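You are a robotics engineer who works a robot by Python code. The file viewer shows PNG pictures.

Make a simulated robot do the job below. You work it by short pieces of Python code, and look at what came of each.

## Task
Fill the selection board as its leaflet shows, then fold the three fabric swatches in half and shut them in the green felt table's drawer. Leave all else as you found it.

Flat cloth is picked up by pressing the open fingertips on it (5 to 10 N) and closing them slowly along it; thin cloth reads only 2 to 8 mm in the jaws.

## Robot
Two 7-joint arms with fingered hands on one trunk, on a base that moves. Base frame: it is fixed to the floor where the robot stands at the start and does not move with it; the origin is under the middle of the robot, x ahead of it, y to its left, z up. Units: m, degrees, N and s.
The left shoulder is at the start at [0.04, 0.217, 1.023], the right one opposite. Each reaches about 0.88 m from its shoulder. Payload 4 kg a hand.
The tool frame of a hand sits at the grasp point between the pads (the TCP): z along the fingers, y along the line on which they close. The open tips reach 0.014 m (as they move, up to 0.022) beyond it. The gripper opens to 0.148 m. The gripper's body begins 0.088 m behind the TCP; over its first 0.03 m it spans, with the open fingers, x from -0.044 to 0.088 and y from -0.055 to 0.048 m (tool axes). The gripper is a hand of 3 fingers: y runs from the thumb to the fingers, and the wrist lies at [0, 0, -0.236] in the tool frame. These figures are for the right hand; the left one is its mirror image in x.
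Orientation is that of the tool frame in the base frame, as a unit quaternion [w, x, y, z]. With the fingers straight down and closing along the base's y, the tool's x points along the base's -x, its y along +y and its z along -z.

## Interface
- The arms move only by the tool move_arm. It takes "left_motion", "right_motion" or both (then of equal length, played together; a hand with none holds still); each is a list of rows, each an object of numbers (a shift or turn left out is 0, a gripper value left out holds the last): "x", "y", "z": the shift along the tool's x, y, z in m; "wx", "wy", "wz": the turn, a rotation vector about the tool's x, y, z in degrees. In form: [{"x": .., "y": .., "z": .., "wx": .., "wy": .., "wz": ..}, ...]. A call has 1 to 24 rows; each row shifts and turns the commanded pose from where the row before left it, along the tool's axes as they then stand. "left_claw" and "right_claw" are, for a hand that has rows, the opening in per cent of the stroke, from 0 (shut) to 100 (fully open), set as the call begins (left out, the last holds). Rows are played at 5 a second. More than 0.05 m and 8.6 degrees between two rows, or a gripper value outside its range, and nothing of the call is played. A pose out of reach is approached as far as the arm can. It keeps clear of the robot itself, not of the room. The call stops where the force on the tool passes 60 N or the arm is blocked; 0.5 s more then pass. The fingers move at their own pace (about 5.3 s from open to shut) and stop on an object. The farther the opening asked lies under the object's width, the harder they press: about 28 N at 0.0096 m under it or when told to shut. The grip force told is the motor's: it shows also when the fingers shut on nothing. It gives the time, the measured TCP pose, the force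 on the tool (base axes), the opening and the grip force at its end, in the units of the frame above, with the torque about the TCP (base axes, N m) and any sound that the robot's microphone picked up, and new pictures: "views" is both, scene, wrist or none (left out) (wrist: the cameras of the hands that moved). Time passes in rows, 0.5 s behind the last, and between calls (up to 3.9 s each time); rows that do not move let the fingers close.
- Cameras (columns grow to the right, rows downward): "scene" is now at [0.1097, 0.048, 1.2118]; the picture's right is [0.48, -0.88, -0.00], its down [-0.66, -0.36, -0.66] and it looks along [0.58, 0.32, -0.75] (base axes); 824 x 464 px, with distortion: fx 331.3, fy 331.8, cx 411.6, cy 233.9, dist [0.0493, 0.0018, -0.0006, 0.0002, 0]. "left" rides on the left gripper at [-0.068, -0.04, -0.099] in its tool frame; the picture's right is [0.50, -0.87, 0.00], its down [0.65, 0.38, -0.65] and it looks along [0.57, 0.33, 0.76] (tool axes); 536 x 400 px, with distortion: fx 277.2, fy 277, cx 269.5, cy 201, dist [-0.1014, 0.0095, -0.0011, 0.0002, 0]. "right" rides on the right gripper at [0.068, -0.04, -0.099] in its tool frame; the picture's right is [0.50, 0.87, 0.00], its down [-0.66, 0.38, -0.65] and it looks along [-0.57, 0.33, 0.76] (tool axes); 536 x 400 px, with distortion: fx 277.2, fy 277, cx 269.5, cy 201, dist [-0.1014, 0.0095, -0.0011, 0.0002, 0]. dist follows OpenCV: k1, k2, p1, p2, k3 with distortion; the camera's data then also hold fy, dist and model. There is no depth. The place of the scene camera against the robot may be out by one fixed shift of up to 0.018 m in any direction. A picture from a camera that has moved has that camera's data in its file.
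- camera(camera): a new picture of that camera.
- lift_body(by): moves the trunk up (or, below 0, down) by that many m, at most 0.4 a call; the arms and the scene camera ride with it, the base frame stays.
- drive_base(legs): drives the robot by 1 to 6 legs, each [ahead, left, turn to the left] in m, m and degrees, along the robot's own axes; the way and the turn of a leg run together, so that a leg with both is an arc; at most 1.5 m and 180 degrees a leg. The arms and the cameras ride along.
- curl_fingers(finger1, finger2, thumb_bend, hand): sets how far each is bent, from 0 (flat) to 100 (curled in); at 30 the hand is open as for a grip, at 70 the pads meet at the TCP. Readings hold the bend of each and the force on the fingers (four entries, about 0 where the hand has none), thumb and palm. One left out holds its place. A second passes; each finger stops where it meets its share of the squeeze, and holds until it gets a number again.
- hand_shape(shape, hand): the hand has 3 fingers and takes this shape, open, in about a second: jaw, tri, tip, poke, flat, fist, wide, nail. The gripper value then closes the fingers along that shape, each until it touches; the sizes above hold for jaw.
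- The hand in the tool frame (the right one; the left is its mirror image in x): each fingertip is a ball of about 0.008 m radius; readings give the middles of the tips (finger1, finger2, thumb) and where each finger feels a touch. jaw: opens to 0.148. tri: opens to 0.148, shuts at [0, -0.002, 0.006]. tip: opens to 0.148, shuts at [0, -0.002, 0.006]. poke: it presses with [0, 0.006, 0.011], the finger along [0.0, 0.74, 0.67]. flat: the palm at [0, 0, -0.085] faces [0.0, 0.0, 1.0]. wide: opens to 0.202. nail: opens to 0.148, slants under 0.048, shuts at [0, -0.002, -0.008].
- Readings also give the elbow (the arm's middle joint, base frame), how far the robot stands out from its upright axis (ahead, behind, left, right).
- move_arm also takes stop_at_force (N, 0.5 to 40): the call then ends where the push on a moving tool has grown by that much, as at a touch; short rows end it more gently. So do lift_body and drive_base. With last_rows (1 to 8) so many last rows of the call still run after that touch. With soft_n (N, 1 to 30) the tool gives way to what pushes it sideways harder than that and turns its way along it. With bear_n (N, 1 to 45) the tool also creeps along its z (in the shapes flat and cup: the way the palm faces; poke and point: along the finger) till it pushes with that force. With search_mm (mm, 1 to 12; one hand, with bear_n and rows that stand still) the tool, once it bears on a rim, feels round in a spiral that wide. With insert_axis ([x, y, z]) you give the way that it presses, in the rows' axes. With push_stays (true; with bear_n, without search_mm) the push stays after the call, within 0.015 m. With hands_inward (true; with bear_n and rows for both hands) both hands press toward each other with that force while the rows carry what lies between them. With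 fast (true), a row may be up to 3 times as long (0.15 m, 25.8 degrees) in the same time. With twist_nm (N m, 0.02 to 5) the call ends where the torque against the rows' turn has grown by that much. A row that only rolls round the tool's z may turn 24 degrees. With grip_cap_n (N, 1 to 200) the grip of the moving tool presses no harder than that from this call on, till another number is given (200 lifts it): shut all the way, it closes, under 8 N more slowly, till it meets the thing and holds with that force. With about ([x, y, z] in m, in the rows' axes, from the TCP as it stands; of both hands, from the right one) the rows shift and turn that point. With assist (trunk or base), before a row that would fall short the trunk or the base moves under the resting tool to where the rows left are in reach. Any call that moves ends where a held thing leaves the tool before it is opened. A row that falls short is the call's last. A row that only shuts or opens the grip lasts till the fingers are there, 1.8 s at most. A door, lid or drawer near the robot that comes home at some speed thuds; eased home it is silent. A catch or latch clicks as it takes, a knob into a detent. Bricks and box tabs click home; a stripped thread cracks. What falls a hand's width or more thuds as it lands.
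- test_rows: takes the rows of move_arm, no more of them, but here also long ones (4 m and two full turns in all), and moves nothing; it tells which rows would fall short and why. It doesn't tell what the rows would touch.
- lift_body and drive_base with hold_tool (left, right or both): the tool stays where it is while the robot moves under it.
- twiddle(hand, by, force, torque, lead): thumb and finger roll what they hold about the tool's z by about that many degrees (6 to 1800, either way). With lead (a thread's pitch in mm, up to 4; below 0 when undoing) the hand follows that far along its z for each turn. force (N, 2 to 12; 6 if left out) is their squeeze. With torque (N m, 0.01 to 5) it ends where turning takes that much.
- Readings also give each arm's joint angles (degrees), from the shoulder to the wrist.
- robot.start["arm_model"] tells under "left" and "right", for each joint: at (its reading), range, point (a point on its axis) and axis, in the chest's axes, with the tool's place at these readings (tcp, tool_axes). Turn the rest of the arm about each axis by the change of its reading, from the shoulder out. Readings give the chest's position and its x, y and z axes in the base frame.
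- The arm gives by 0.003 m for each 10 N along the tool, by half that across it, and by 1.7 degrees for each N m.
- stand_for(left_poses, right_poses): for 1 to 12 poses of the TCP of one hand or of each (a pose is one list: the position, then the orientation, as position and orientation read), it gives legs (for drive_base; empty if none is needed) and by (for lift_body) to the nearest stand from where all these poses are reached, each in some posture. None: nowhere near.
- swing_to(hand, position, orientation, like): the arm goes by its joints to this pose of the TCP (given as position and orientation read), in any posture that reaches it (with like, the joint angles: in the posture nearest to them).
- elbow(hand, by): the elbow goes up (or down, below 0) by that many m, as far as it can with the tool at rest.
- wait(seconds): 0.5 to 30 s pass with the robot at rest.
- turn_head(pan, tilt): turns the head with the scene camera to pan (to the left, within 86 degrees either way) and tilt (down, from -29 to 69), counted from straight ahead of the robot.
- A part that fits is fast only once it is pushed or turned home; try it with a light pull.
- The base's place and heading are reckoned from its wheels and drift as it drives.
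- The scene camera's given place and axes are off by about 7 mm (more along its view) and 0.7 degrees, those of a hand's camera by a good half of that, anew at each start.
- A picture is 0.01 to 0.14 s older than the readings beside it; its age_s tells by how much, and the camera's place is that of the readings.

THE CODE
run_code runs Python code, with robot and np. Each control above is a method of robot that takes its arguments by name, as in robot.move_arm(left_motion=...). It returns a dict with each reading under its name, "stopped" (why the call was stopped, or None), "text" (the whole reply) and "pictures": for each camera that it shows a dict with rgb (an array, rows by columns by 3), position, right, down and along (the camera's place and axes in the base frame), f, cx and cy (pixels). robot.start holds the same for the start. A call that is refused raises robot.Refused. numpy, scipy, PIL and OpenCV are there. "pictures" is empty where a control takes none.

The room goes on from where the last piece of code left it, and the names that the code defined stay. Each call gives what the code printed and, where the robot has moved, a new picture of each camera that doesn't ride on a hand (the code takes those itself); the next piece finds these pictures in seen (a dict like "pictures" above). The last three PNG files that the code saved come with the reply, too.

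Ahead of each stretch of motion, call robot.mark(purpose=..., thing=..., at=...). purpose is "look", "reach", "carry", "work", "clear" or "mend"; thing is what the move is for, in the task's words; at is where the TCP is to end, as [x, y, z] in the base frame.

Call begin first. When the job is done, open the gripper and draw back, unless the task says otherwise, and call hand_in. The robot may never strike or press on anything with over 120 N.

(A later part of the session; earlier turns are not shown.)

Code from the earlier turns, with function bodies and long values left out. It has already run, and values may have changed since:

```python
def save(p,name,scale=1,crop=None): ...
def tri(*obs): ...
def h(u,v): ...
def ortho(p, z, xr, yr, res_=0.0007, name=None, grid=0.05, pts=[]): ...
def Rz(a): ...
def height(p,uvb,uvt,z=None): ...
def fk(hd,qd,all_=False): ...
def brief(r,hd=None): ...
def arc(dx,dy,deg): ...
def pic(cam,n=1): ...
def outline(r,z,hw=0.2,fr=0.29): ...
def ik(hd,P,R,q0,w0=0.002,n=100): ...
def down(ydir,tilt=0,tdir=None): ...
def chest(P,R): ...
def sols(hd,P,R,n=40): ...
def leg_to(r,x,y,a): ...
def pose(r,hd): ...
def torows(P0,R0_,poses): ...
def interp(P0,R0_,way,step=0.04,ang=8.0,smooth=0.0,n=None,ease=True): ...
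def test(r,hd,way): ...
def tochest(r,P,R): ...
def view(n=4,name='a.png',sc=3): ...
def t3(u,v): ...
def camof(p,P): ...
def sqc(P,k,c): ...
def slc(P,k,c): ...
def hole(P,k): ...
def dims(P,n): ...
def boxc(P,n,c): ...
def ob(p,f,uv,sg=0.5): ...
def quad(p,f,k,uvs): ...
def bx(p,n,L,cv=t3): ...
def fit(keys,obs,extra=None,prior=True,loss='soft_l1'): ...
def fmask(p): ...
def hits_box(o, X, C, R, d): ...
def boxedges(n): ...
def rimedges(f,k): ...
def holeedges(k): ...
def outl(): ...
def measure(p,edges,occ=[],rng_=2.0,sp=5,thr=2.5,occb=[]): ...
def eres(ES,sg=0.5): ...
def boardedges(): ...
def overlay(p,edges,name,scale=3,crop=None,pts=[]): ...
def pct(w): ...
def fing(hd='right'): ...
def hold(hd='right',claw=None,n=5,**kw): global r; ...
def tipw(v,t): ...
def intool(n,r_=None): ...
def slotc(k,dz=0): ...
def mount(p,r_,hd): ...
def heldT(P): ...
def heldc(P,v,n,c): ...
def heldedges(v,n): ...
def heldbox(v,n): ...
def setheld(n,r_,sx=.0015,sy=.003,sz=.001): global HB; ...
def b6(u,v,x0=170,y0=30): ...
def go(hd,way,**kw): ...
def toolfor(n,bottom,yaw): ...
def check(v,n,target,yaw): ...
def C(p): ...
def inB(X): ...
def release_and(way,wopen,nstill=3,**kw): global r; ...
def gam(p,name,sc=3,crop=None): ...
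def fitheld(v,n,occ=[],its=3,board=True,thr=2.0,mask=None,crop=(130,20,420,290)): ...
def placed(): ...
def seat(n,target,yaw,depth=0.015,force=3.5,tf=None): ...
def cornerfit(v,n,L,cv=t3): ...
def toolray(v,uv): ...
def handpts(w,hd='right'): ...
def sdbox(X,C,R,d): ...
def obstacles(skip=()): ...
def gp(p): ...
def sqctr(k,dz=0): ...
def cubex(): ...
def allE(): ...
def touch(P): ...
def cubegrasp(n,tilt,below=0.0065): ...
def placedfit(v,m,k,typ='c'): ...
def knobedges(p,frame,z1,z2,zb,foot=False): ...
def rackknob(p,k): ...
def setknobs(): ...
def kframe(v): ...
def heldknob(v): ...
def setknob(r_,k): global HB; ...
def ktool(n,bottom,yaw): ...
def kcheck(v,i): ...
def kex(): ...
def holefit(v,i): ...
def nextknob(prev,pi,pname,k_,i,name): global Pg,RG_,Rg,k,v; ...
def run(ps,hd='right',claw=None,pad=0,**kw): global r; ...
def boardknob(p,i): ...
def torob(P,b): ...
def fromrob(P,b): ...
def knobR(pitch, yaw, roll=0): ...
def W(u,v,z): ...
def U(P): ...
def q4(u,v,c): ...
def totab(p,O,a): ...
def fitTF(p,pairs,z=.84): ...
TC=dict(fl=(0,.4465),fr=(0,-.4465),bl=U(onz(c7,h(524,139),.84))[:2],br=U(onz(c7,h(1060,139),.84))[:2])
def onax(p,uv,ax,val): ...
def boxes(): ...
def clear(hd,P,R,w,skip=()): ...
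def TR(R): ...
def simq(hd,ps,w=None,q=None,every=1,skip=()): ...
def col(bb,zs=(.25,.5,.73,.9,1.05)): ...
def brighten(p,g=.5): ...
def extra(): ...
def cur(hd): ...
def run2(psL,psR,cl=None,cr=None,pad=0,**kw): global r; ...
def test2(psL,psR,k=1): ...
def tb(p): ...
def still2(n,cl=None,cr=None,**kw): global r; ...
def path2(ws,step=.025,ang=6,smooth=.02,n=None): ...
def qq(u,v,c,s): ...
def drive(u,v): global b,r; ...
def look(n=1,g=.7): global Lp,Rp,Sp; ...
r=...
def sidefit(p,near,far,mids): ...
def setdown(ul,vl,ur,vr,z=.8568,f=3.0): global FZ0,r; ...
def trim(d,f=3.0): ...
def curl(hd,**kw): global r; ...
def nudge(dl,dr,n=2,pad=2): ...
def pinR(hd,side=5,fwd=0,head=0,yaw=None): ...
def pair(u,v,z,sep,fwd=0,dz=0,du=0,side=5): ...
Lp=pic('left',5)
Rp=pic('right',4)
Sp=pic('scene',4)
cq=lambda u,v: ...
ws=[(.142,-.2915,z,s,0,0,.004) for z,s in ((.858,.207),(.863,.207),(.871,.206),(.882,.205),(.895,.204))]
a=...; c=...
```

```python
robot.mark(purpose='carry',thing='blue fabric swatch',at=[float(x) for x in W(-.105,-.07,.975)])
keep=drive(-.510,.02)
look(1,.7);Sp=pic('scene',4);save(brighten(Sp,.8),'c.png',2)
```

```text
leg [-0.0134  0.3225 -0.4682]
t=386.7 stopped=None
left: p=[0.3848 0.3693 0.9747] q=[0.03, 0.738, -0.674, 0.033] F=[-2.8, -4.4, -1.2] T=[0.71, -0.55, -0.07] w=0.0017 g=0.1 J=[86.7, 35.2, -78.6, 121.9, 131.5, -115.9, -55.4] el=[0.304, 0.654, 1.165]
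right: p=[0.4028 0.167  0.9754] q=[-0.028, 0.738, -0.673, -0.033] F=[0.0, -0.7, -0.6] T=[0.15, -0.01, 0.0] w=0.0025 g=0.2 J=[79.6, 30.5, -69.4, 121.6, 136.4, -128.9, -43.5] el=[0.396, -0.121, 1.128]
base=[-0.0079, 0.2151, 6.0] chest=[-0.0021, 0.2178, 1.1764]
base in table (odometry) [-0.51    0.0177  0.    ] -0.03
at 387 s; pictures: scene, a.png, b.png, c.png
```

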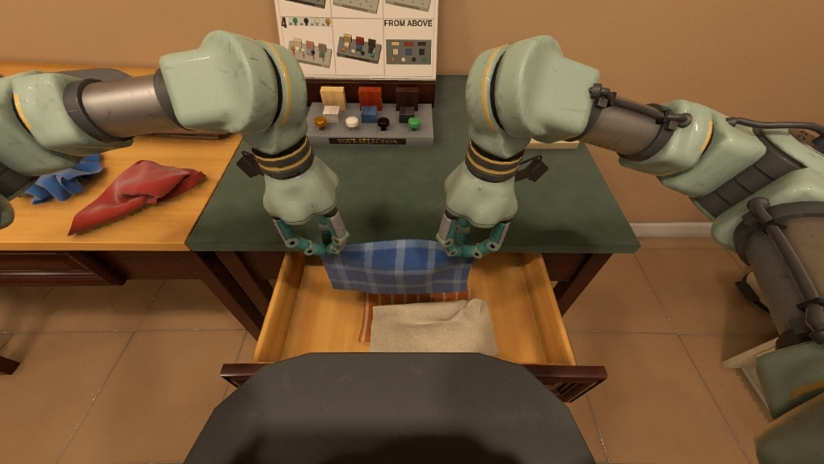

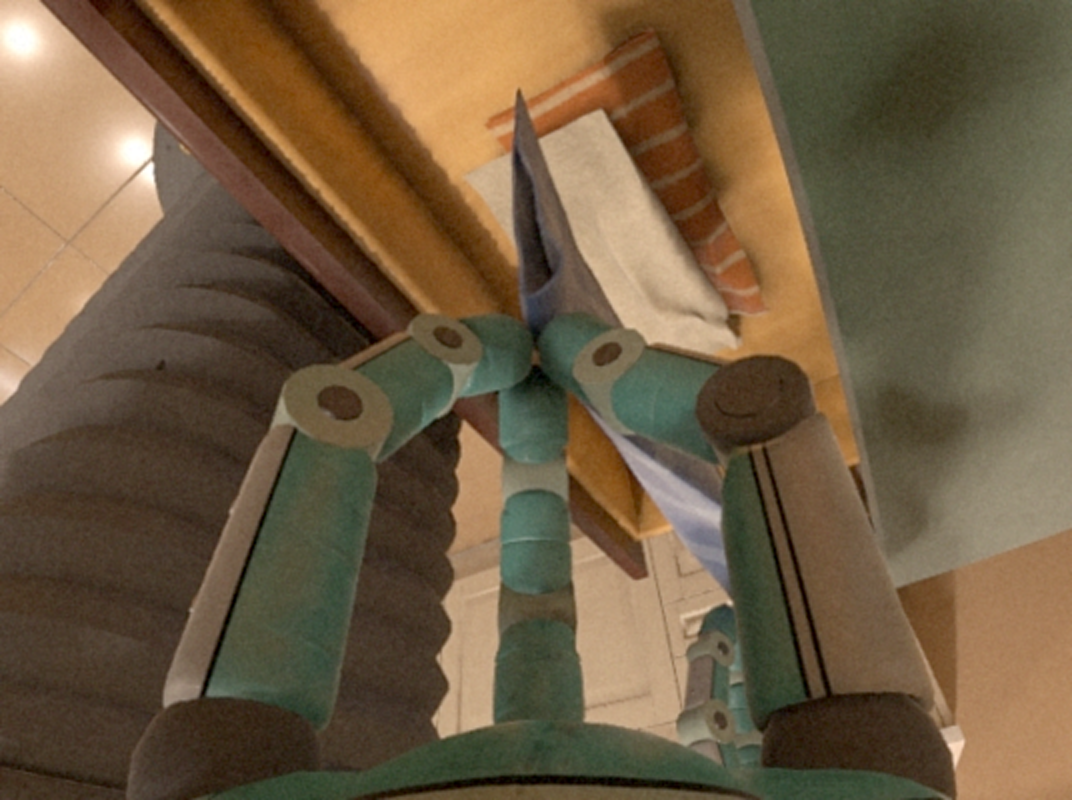

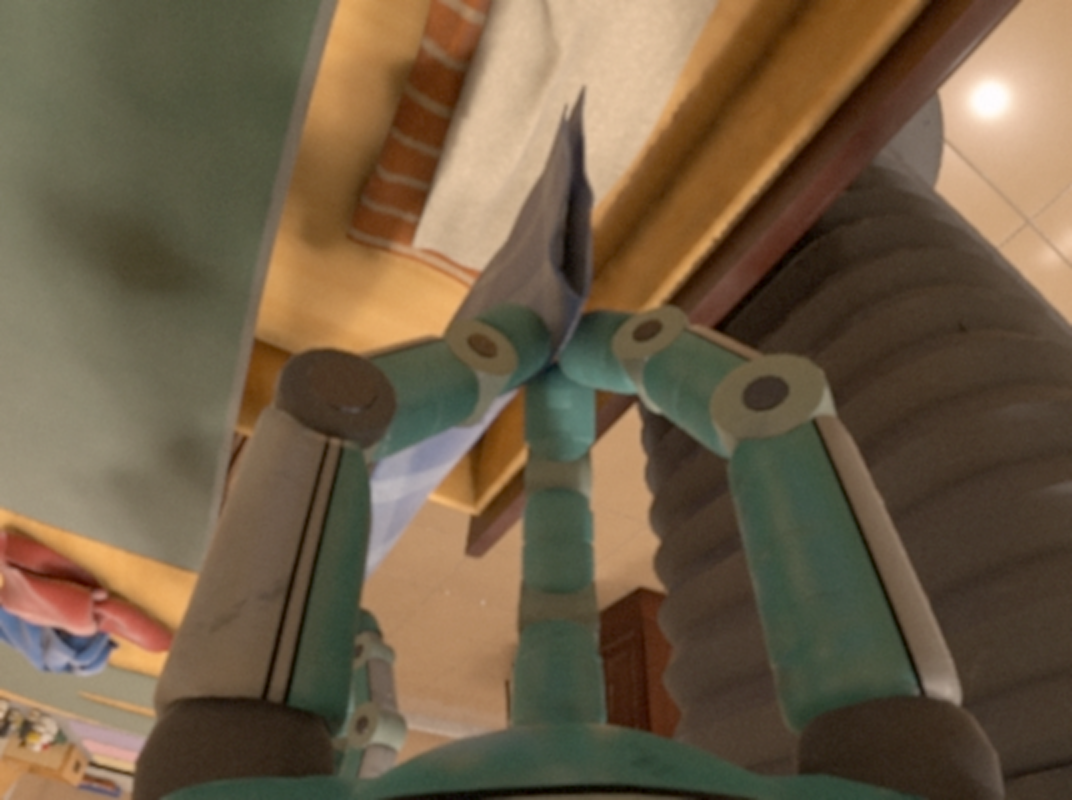

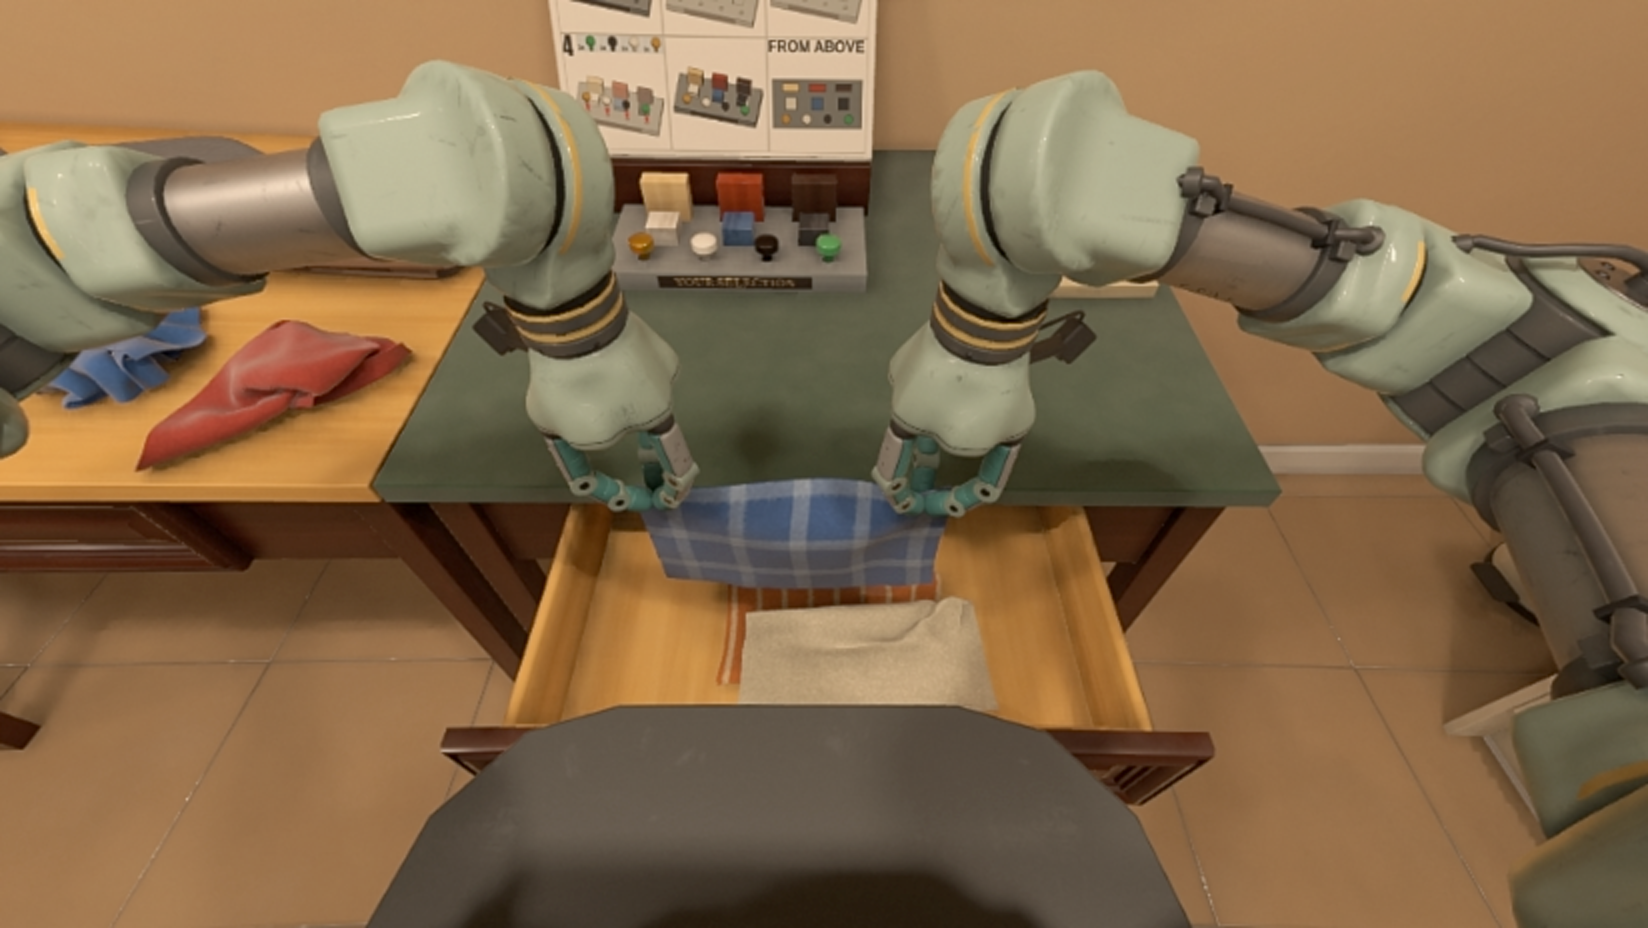

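```python
fitTF(Sp,[(h(373,486),TC['fl']),(h(1281,491),TC['fr'])])
tS,tL,tR=tb(Sp),tb(Lp),tb(Rp)
for hd in ('left','right'): print(hd,U(r[hd+'_position']).round(4))
print('left corner',tri((tS,h(667,576)),(tL,h(519,88))))
print('right corner',tri((tS,h(932,585)),(tR,h(584,86))))
X=tri((tS,h(932,585)),(tR,h(584,86)))[0]
print('right far corner',onax(tR,h(566,104),1,X[1]))
print('mid bottom',[onax(tS,h(*q),0,-.108) for q in ((740,586),(800,589),(870,587))], 'top',onax(tS,h(800,480),0,-.105))
for q in [(746,612),(860,604),(905,601)]: print(onax(tS,h(*q),2,.695))
for q in [(464,175),(603,108),(485,125),(655,32)]: print(onax(tL,h(*q),2,.685))
print([onax(tS,h(*q),2,.809) for q in ((447,729),(1211,733))])
save(brighten(Lp,.6),'a.png',8,crop=(225,30,325,170));save(brighten(Rp,.6),'b.png',8,crop=(225,30,325,170))
```

```text
TF [0.5019 0.2475 5.9353] res mm [[0.0, -0.1], [-0.0, 0.1]]
base in table [-0.5104  0.0205  0.    ] 0.06
left [-0.1038  0.1332  0.9747]
right [-0.1069 -0.0699  0.9754]
left corner (array([-0.0921,  0.1539,  0.8209]), [0.0034, 0.0034])
right corner (array([-0.1013, -0.096 ,  0.8259]), [0.0004, 0.0004])
right far corner [-0.0936 -0.096   0.8626]
mid bottom [array([-0.108 ,  0.0803,  0.8346]), array([-0.108 ,  0.026 ,  0.8294]), array([-0.108 , -0.0377,  0.8338])] top [-0.105   0.023   0.9859]
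[-0.0622  0.0898  0.695 ]
[-0.0518 -0.0374  0.695 ]
[-0.0477 -0.0883  0.695 ]
[-0.174   0.0972  0.685 ]
[-0.0703  0.0863  0.685 ]
[-0.1422  0.1176  0.685 ]
[-0.0221  0.1106  0.685 ]
[array([-0.2231,  0.3085,  0.809 ]), array([-0.2239, -0.31  ,  0.809 ])]
at 387 s; pictures: a.png, b.png
```

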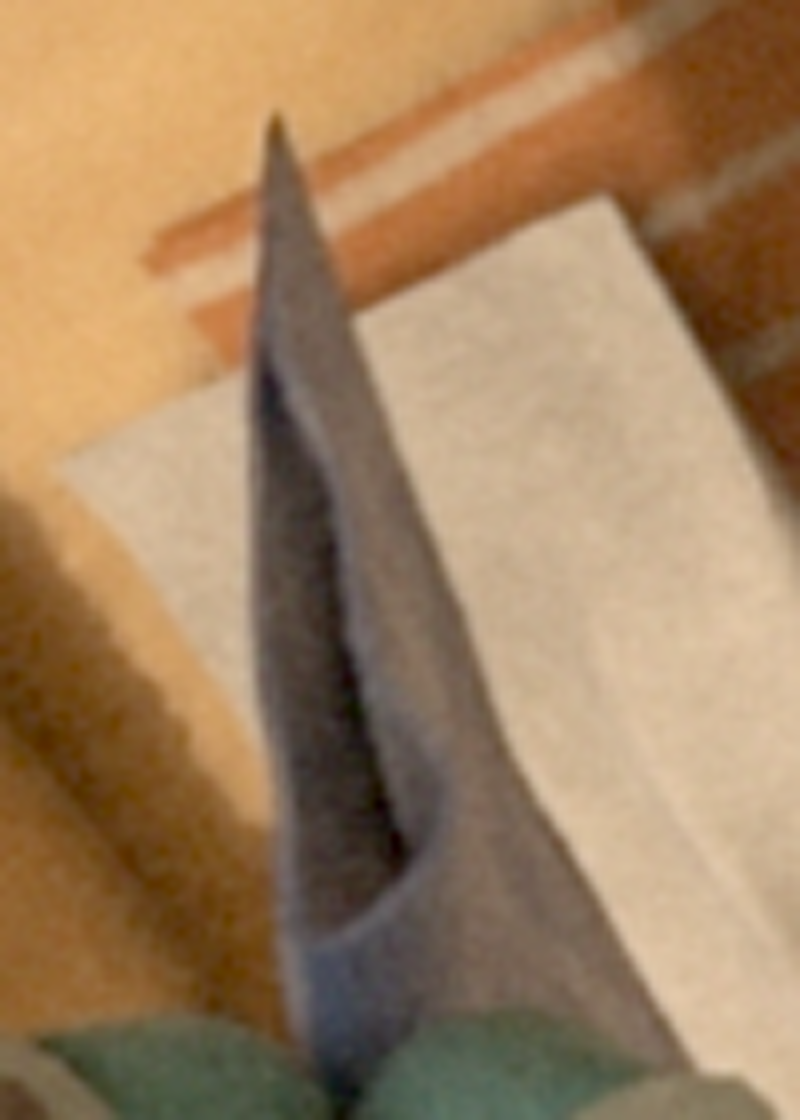

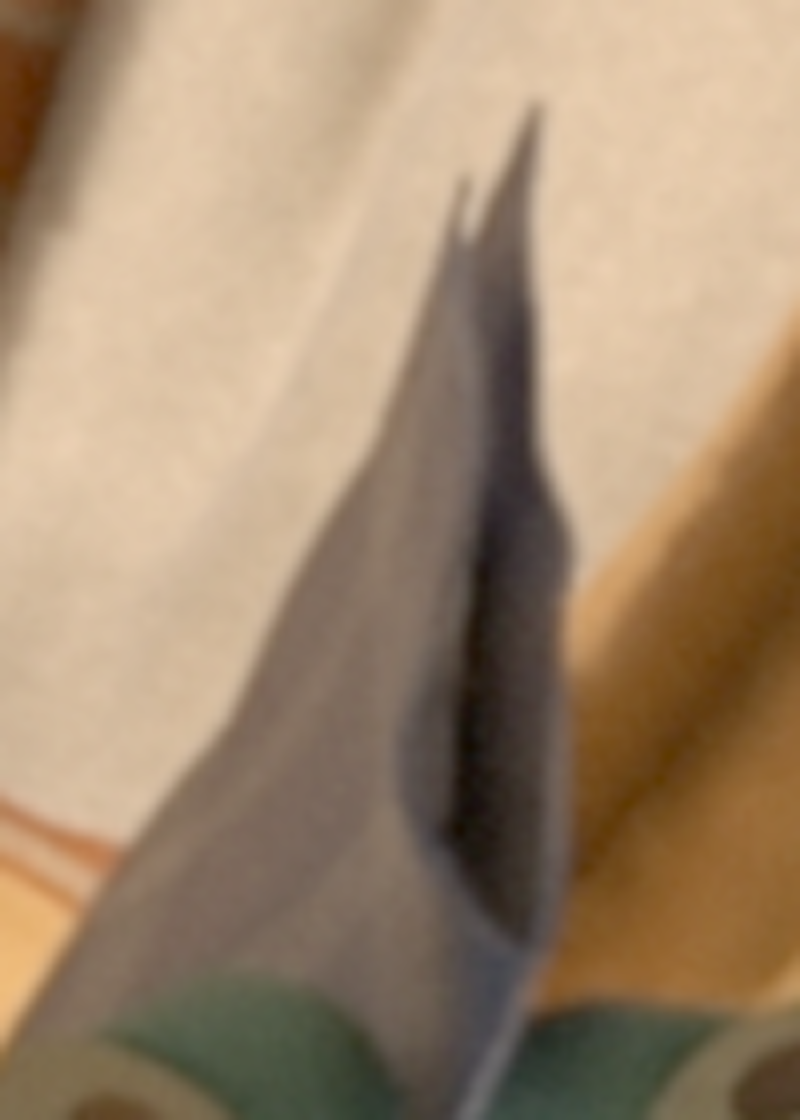

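```python
V0=.034;SEP=.202
ws1=[(-.075,V0,.925,SEP,2,0,0),(-.046,V0,.878,SEP,5,0,0),(-.042,V0,.856,SEP,6,0,0)]
ws2=[(-.047,V0,.848,SEP,6,0,0),(-.056,V0,.843,SEP,6,0,0),(-.066,V0,.8385,SEP,6,0,0),(-.075,V0,.835,SEP,6,0,0)]
ws3=[(-.056,V0,.829,SEP,6,0,0),(-.085,V0,.81,SEP,3,0,0),(-.125,V0,.765,SEP,-4,0,0),(-.158,V0,.725,SEP,-10,0,0)]
a,c=path2(ws1,step=.018)
for w in ws1+ws2+ws3: print(w[:5],[clear(hd,P,R,.002,skip=('floor',)) for hd,(P,R) in zip(('left','right'),pair(*w))])
a2=[pair(*w)[0] for w in ws2];c2=[pair(*w)[1] for w in ws2]
test2(a+a2+[pair(*w)[0] for w in ws3],c+c2+[pair(*w)[1] for w in ws3]);print(len(a))
```

```text
(-0.075, 0.034, 0.925, 0.202, 2) [('top', np.float64(0.095)), ('top', np.float64(0.095))]
(-0.046, 0.034, 0.878, 0.202, 5) [('top', np.float64(0.041)), ('top', np.float64(0.041))]
(-0.042, 0.034, 0.856, 0.202, 6) [('top', np.float64(0.025)), ('top', np.float64(0.025))]
(-0.047, 0.034, 0.848, 0.202, 6) [('top', np.float64(0.026)), ('top', np.float64(0.026))]
(-0.056, 0.034, 0.843, 0.202, 6) [('top', np.float64(0.031)), ('top', np.float64(0.031))]
(-0.066, 0.034, 0.8385, 0.202, 6) [('top', np.float64(0.038)), ('top', np.float64(0.038))]
(-0.075, 0.034, 0.835, 0.202, 6) [('top', np.float64(0.044)), ('top', np.float64(0.044))]
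(-0.056, 0.034, 0.829, 0.202, 6) [('top', np.float64(0.024)), ('top', np.float64(0.024))]
(-0.085, 0.034, 0.81, 0.202, 3) [('top', np.float64(0.036)), ('top', np.float64(0.036))]
(-0.125, 0.034, 0.765, 0.202, -4) [('top', np.float64(0.055)), ('top', np.float64(0.055))]
(-0.158, 0.034, 0.725, 0.202, -10) [('frontin', np.float64(0.03)), ('frontin', np.float64(0.03))]
every row is in reach

9
at 387 s; pictures: scene
```

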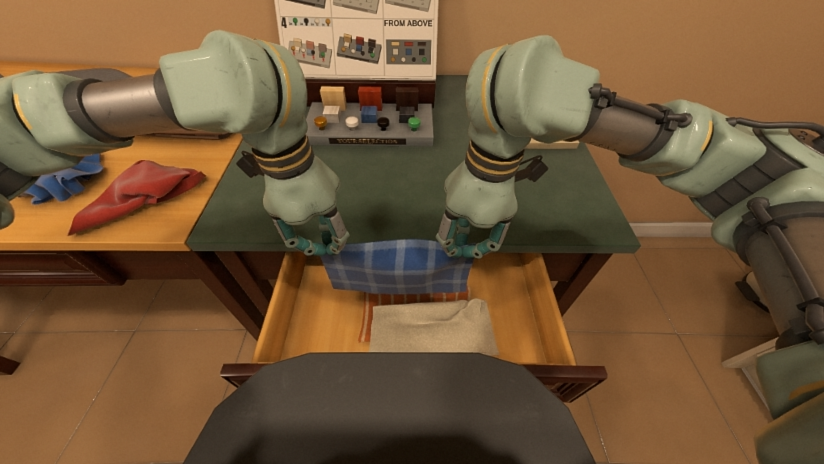

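```python
ws1=[(-.075,V0,.925,SEP,1,0,0),(-.049,V0,.88,SEP,2,0,0),(-.045,V0,.857,SEP,2,0,0)]
a,c=path2(ws1,step=.017)
robot.mark(purpose='carry',thing='blue fabric swatch',at=[float(x) for x in W(-.158,V0-SEP/2,.725)])
run2(a,c)
look(1,.6);save(brighten(Sp,.7),'c.png',6,crop=(300,200,520,350))
```

```text
t=390.3 stopped=None
left: p=[0.4431 0.3764 0.8568] q=[0.015, 0.741, -0.67, 0.045] F=[-2.9, -4.9, -1.2] T=[0.81, -0.59, -0.03] w=0.0017 g=0.1 J=[68.9, 32.8, -76.5, 109.3, 109.6, -112.1, -70.3] el=[0.294, 0.639, 1.067]
right: p=[0.4653 0.1757 0.8562] q=[-0.042, 0.742, -0.668, -0.02] F=[0.2, -0.1, -0.5] T=[0.04, 0.03, 0.01] w=0.0025 g=0.1 J=[59.2, 26.0, -62.5, 107.7, 113.1, -130.5, -61.9] el=[0.367, -0.099, 1.014]
base=[-0.0079, 0.215, 6.0] chest=[-0.0019, 0.2167, 1.1758]
left at [-0.0451  0.1343  0.8568] err mm [-0.1 -0.7 -0.2]
right at [-0.0438 -0.0677  0.8562] err mm [ 1.2 -0.7 -0.8]
at 390 s; pictures: scene, a.png, b.png, c.png
```

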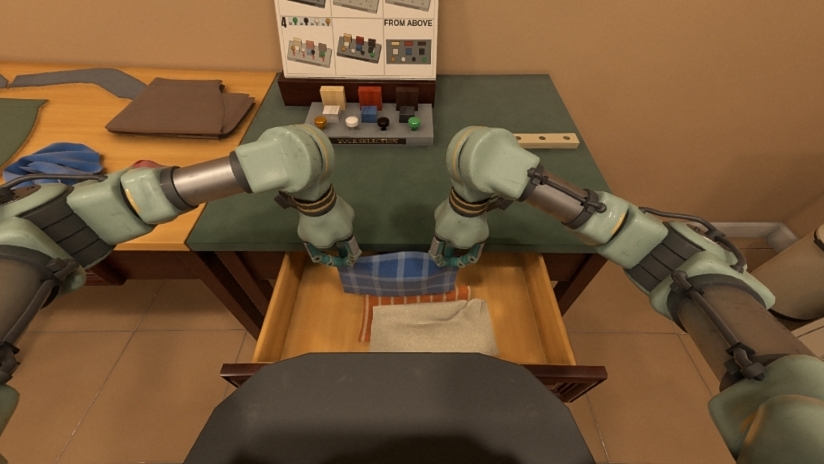

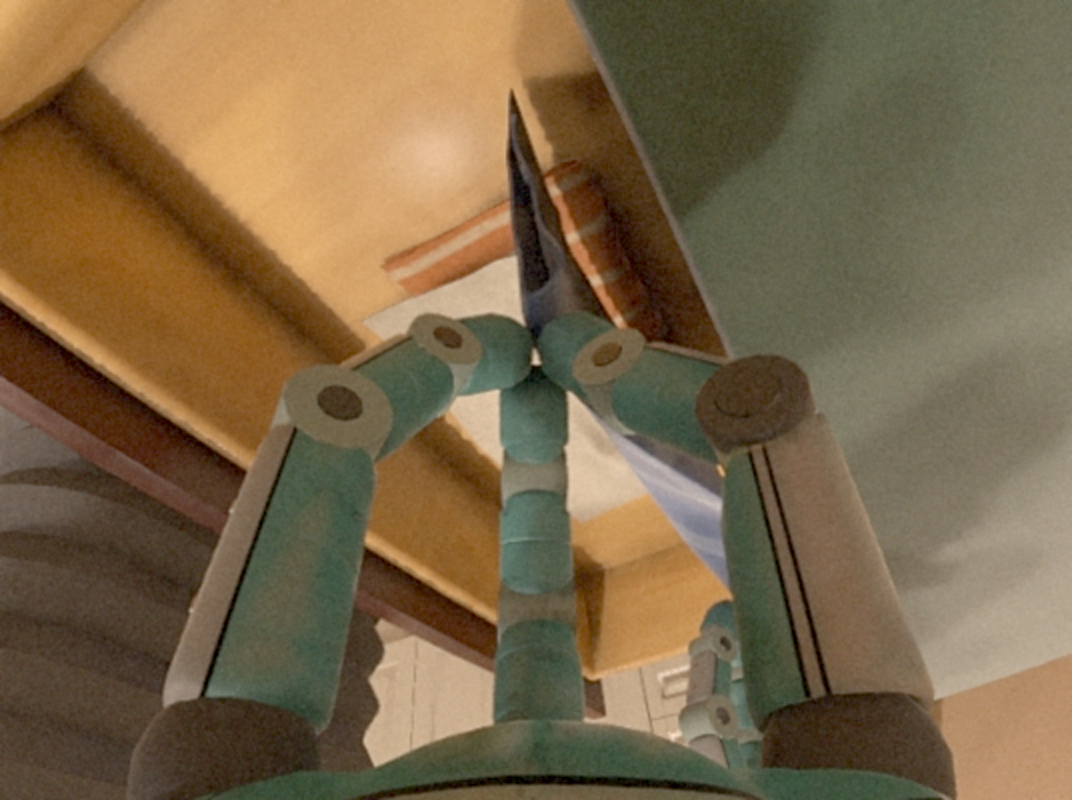

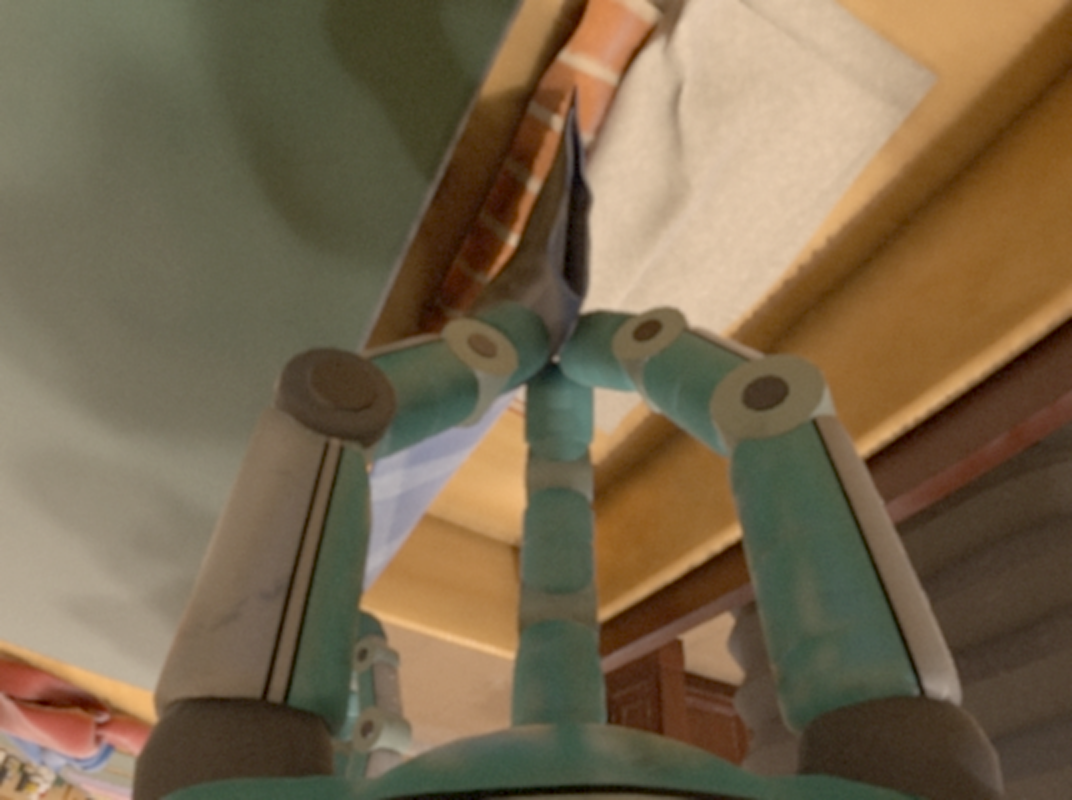

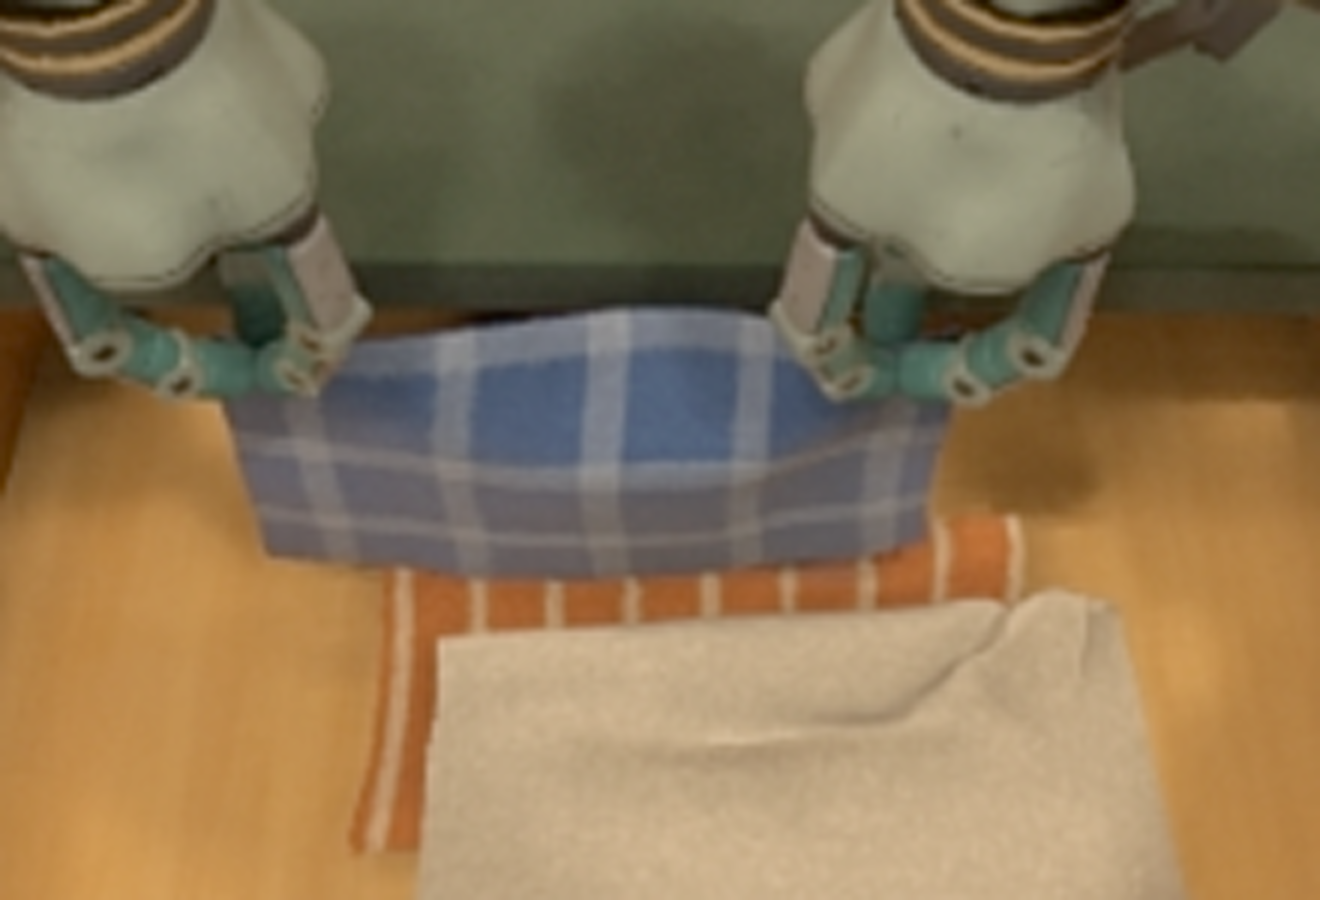

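```python
ws2=[(-.048,V0,.850,SEP,2,0,0),(-.055,V0,.8445,SEP,2,0,0),(-.063,V0,.840,SEP,2,0,0),(-.070,V0,.8365,SEP,2,0,0),(-.076,V0,.8335,SEP,2,0,0)]
run2([pair(*w)[0] for w in ws2],[pair(*w)[1] for w in ws2])
look(1,.55);save(brighten(Sp,.7),'c.png',6,crop=(300,200,520,350))
```

```text
t=392.0 stopped=None
left: p=[0.4123 0.3733 0.8331] q=[0.016, 0.742, -0.669, 0.045] F=[-2.8, -4.0, -1.2] T=[0.65, -0.56, -0.06] w=0.0017 g=0.1 J=[64.5, 34.0, -76.8, 114.9, 105.6, -111.9, -66.6] el=[0.28, 0.645, 1.046]
right: p=[0.4343 0.1729 0.8327] q=[-0.042, 0.742, -0.668, -0.02] F=[0.1, -0.1, -0.6] T=[0.03, 0.02, 0.01] w=0.0025 g=0.1 J=[54.7, 27.1, -63.4, 113.3, 109.7, -130.1, -58.9] el=[0.351, -0.108, 0.993]
base=[-0.0079, 0.215, 6.0] chest=[-0.0021, 0.2167, 1.1762]
left at [-0.0761  0.1344  0.8331] err mm [-0.1 -0.6 -0.4]
right at [-0.0749 -0.0672  0.8327] err mm [ 1.1 -0.2 -0.8]
at 392 s; pictures: scene, a.png, b.png, c.png
```

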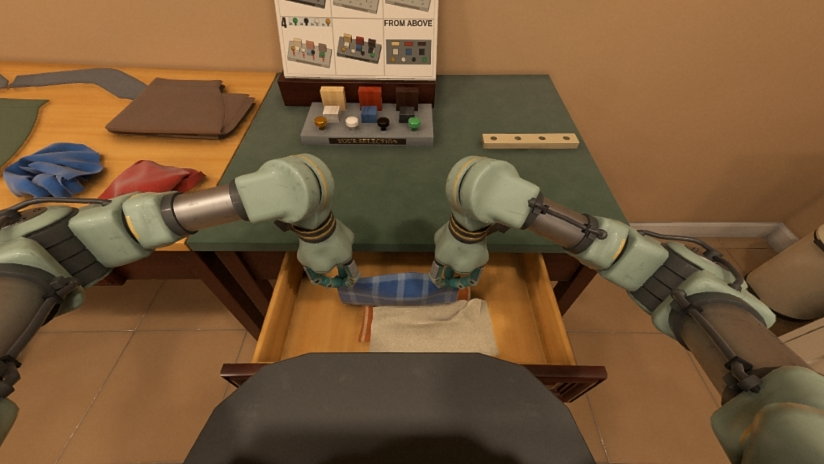

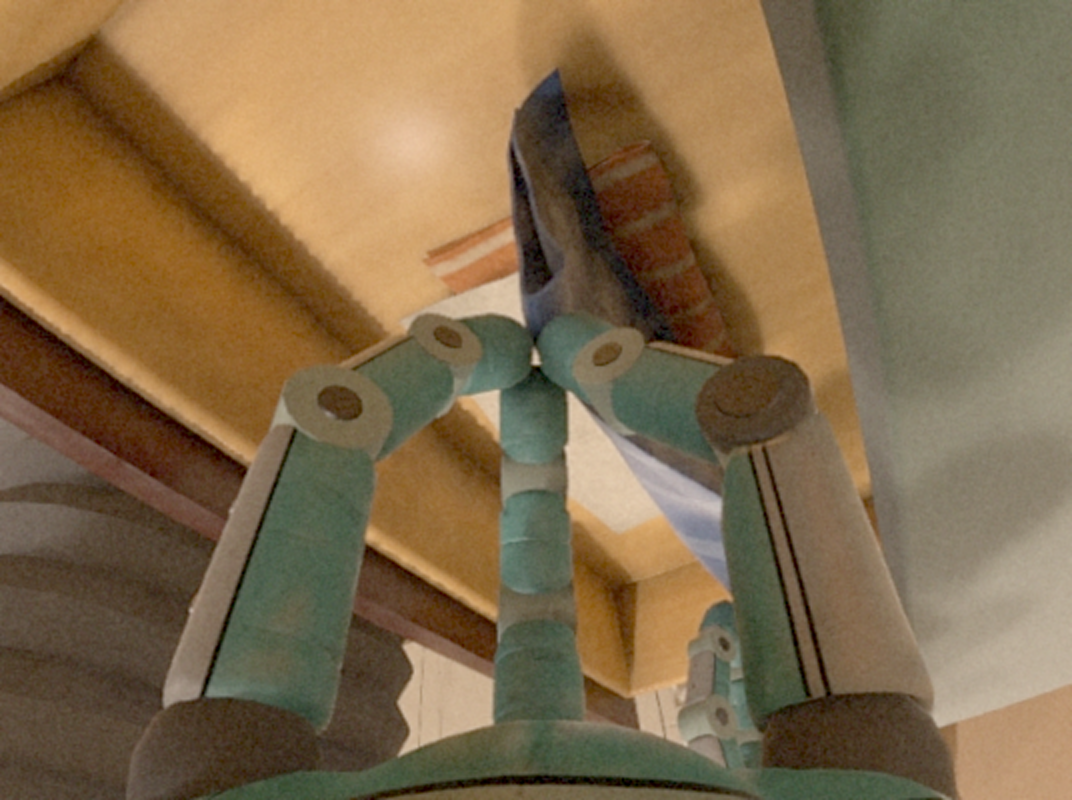

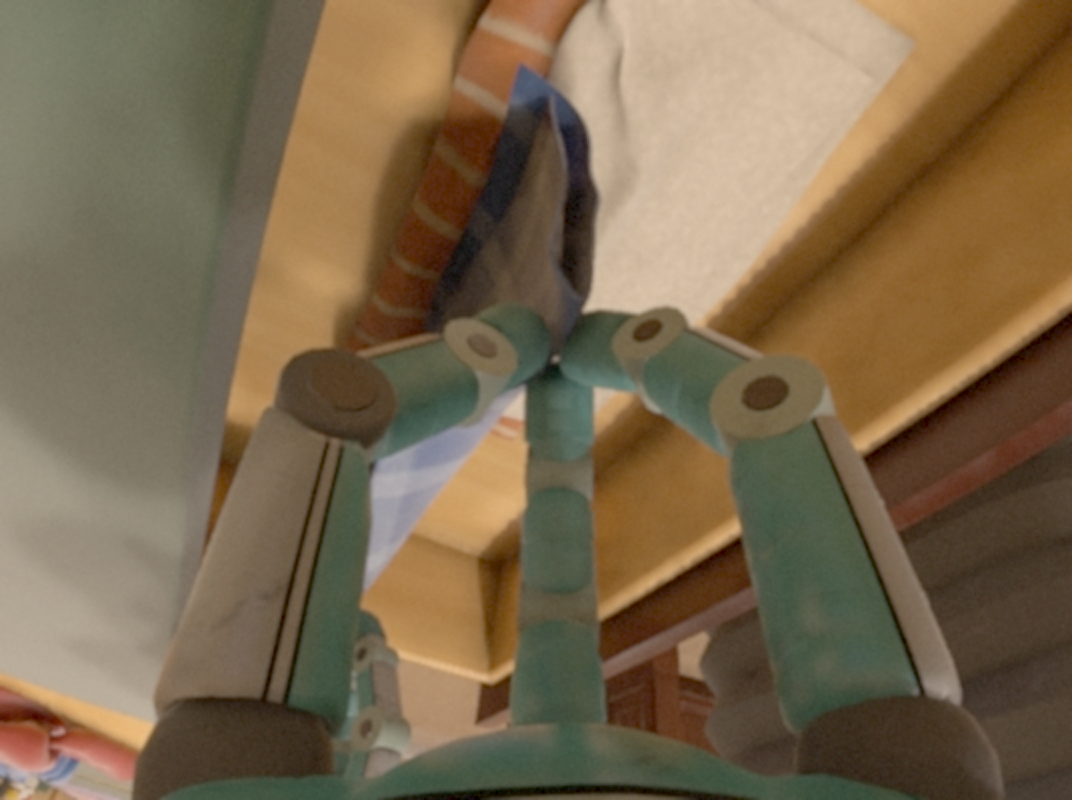

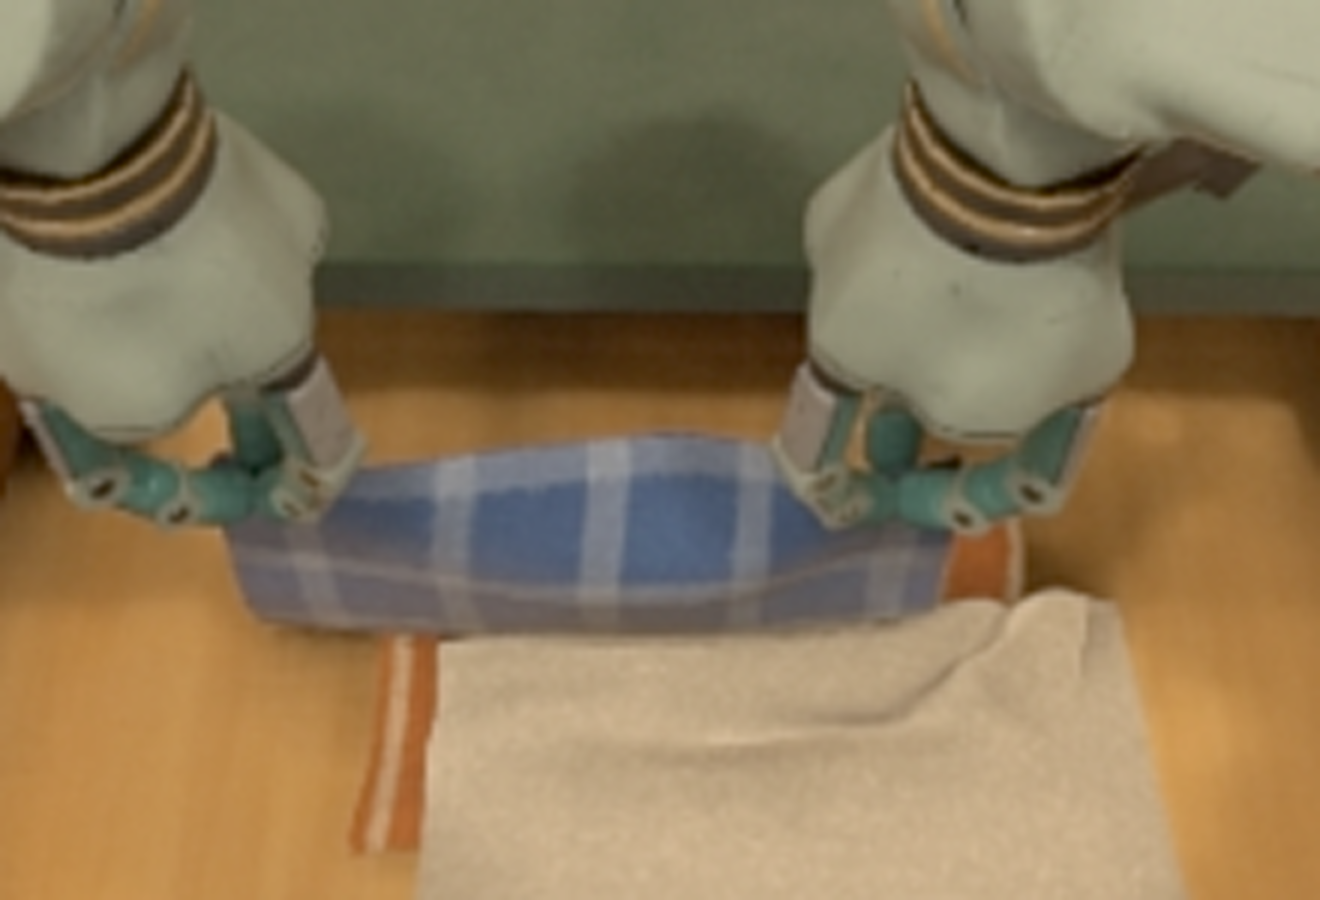

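```python
tL,tR=tb(Lp),tb(Rp)
print('L near corner',onax(tL,h(557,68),2,.686),'far corner',onax(tL,h(516,108),2,.70),onax(tL,h(516,108),1,.158))
print('L near edge',[onax(tL,h(*q),2,.688) for q in ((590,175),(620,255),(665,335))])
print('R near corner',onax(tR,h(521,64),2,.69),'far corner',onax(tR,h(549,96),2,.70),onax(tR,h(549,96),1,-.094))
print('R near edge',[onax(tR,h(*q),2,.688) for q in ((490,175),(460,245),(428,325))])
save(brighten(Lp,.45),'a.png',7,crop=(235,20,355,180));save(brighten(Rp,.45),'b.png',7,crop=(195,20,315,180))
```

```text
L near corner [-0.0431  0.1586  0.686 ] far corner [-0.0636  0.1576  0.7   ] [-0.0634  0.158   0.7016]
L near edge [array([-0.0517,  0.1134,  0.688 ]), array([-0.0571,  0.0698,  0.688 ]), array([-0.0562,  0.0107,  0.688 ])]
R near corner [-0.0374 -0.0883  0.69  ] far corner [-0.052  -0.0861  0.7   ] [-0.0498 -0.094   0.7308]
R near edge [array([-0.0469, -0.0411,  0.688 ]), array([-0.0496, -0.0022,  0.688 ]), array([-0.0542,  0.0517,  0.688 ])]
at 392 s; pictures: a.png, b.png
```

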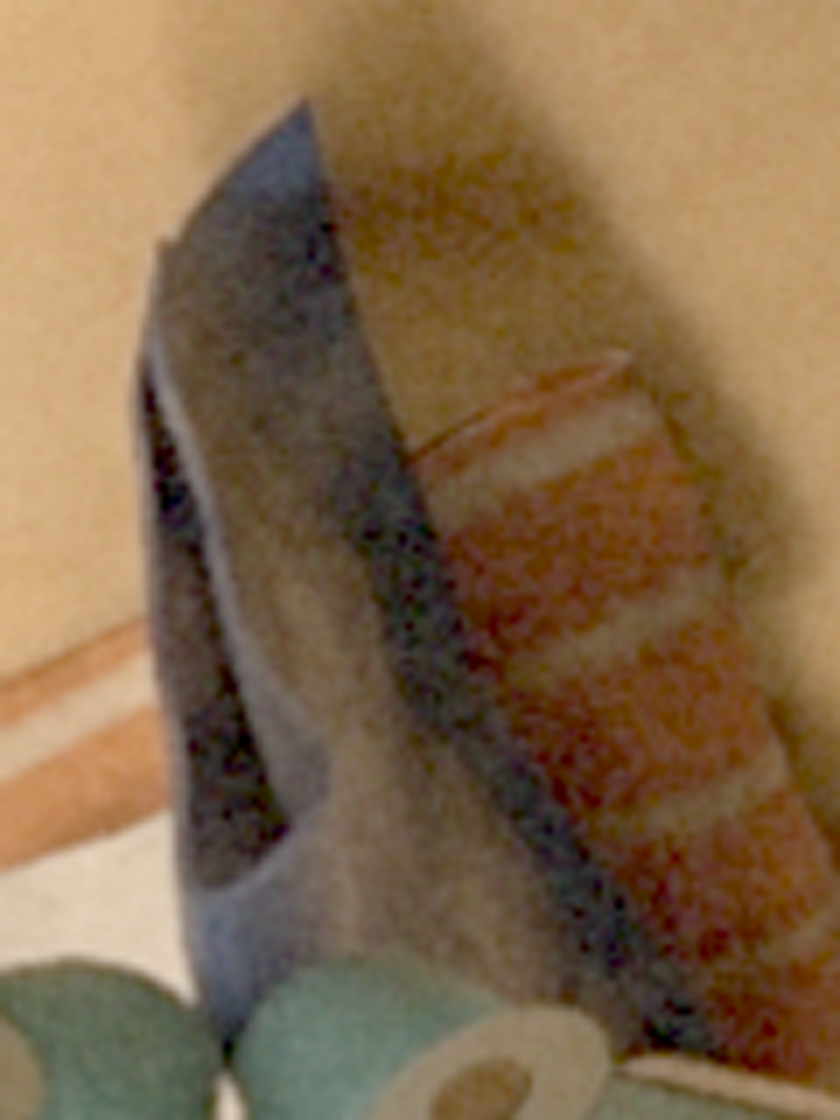

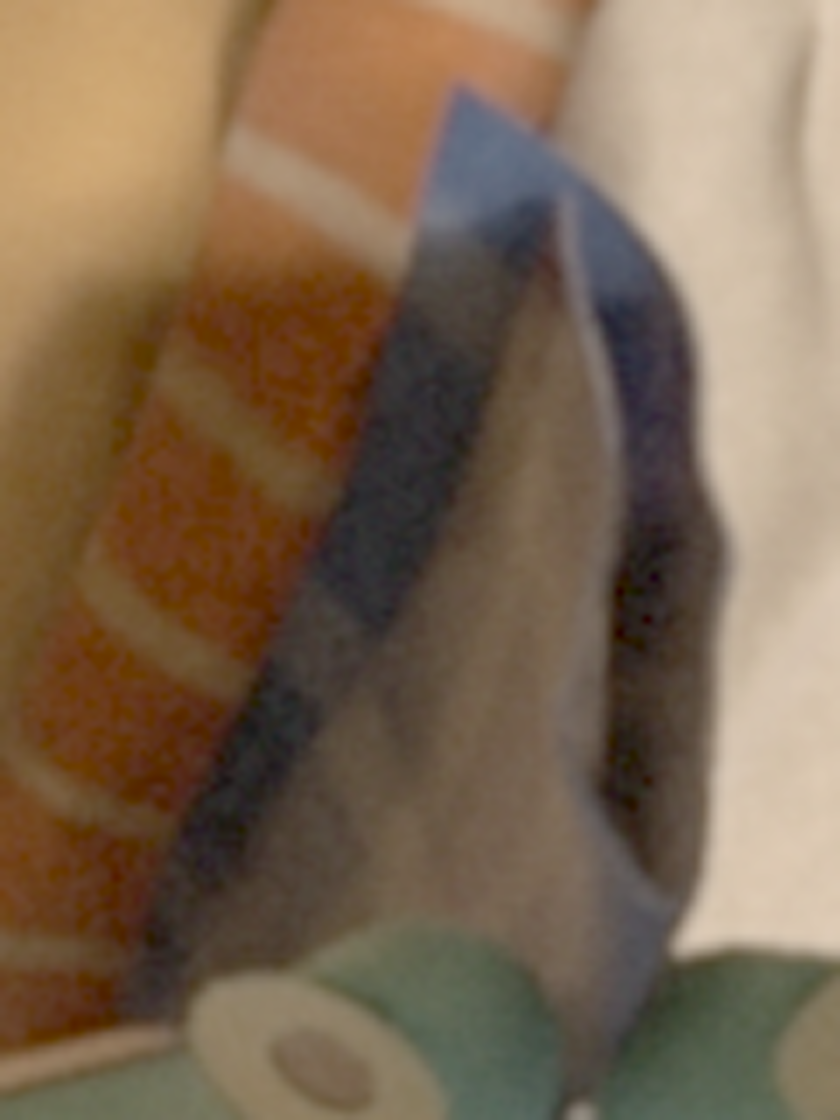

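```python
ws2=[(-.071,V0,.8335,SEP,2,0,.0005),(-.065,V0,.833,SEP,2,0,.001),(-.060,V0,.8315,SEP,2,0,.002),(-.057,V0,.829,SEP,2,-.001,.003)]
run2([pair(*w)[0] for w in ws2],[pair(*w)[1] for w in ws2])
look(3,.55);save(brighten(Sp,.7),'c.png',6,crop=(300,200,520,350))
save(brighten(Lp,.45),'a.png',6,crop=(215,20,355,180));save(brighten(Rp,.45),'b.png',6,crop=(195,20,335,180))
```

```text
t=393.5 stopped=None
left: p=[0.4327 0.3755 0.8284] q=[0.016, 0.741, -0.67, 0.045] F=[-2.7, -4.5, -1.1] T=[0.73, -0.56, -0.04] w=0.0017 g=0.1 J=[64.3, 32.9, -75.8, 110.0, 105.0, -111.3, -70.8] el=[0.284, 0.639, 1.044]
right: p=[0.4516 0.175  0.8288] q=[-0.042, 0.742, -0.668, -0.02] F=[-0.3, -0.5, -0.4] T=[0.08, -0.07, 0.0] w=0.0025 g=0.0 J=[54.5, 26.0, -62.1, 109.2, 108.4, -129.6, -62.8] el=[0.353, -0.101, 0.991]
base=[-0.0079, 0.215, 6.0] chest=[-0.002, 0.2167, 1.1762]
left at [-0.0556  0.1344  0.8284] err mm [-0.1 -0.6 -0.1]
right at [-0.0575 -0.0669  0.8288] err mm [ 1.   0.1 -0.7]
at 394 s; pictures: scene, c.png, a.png, b.png
```

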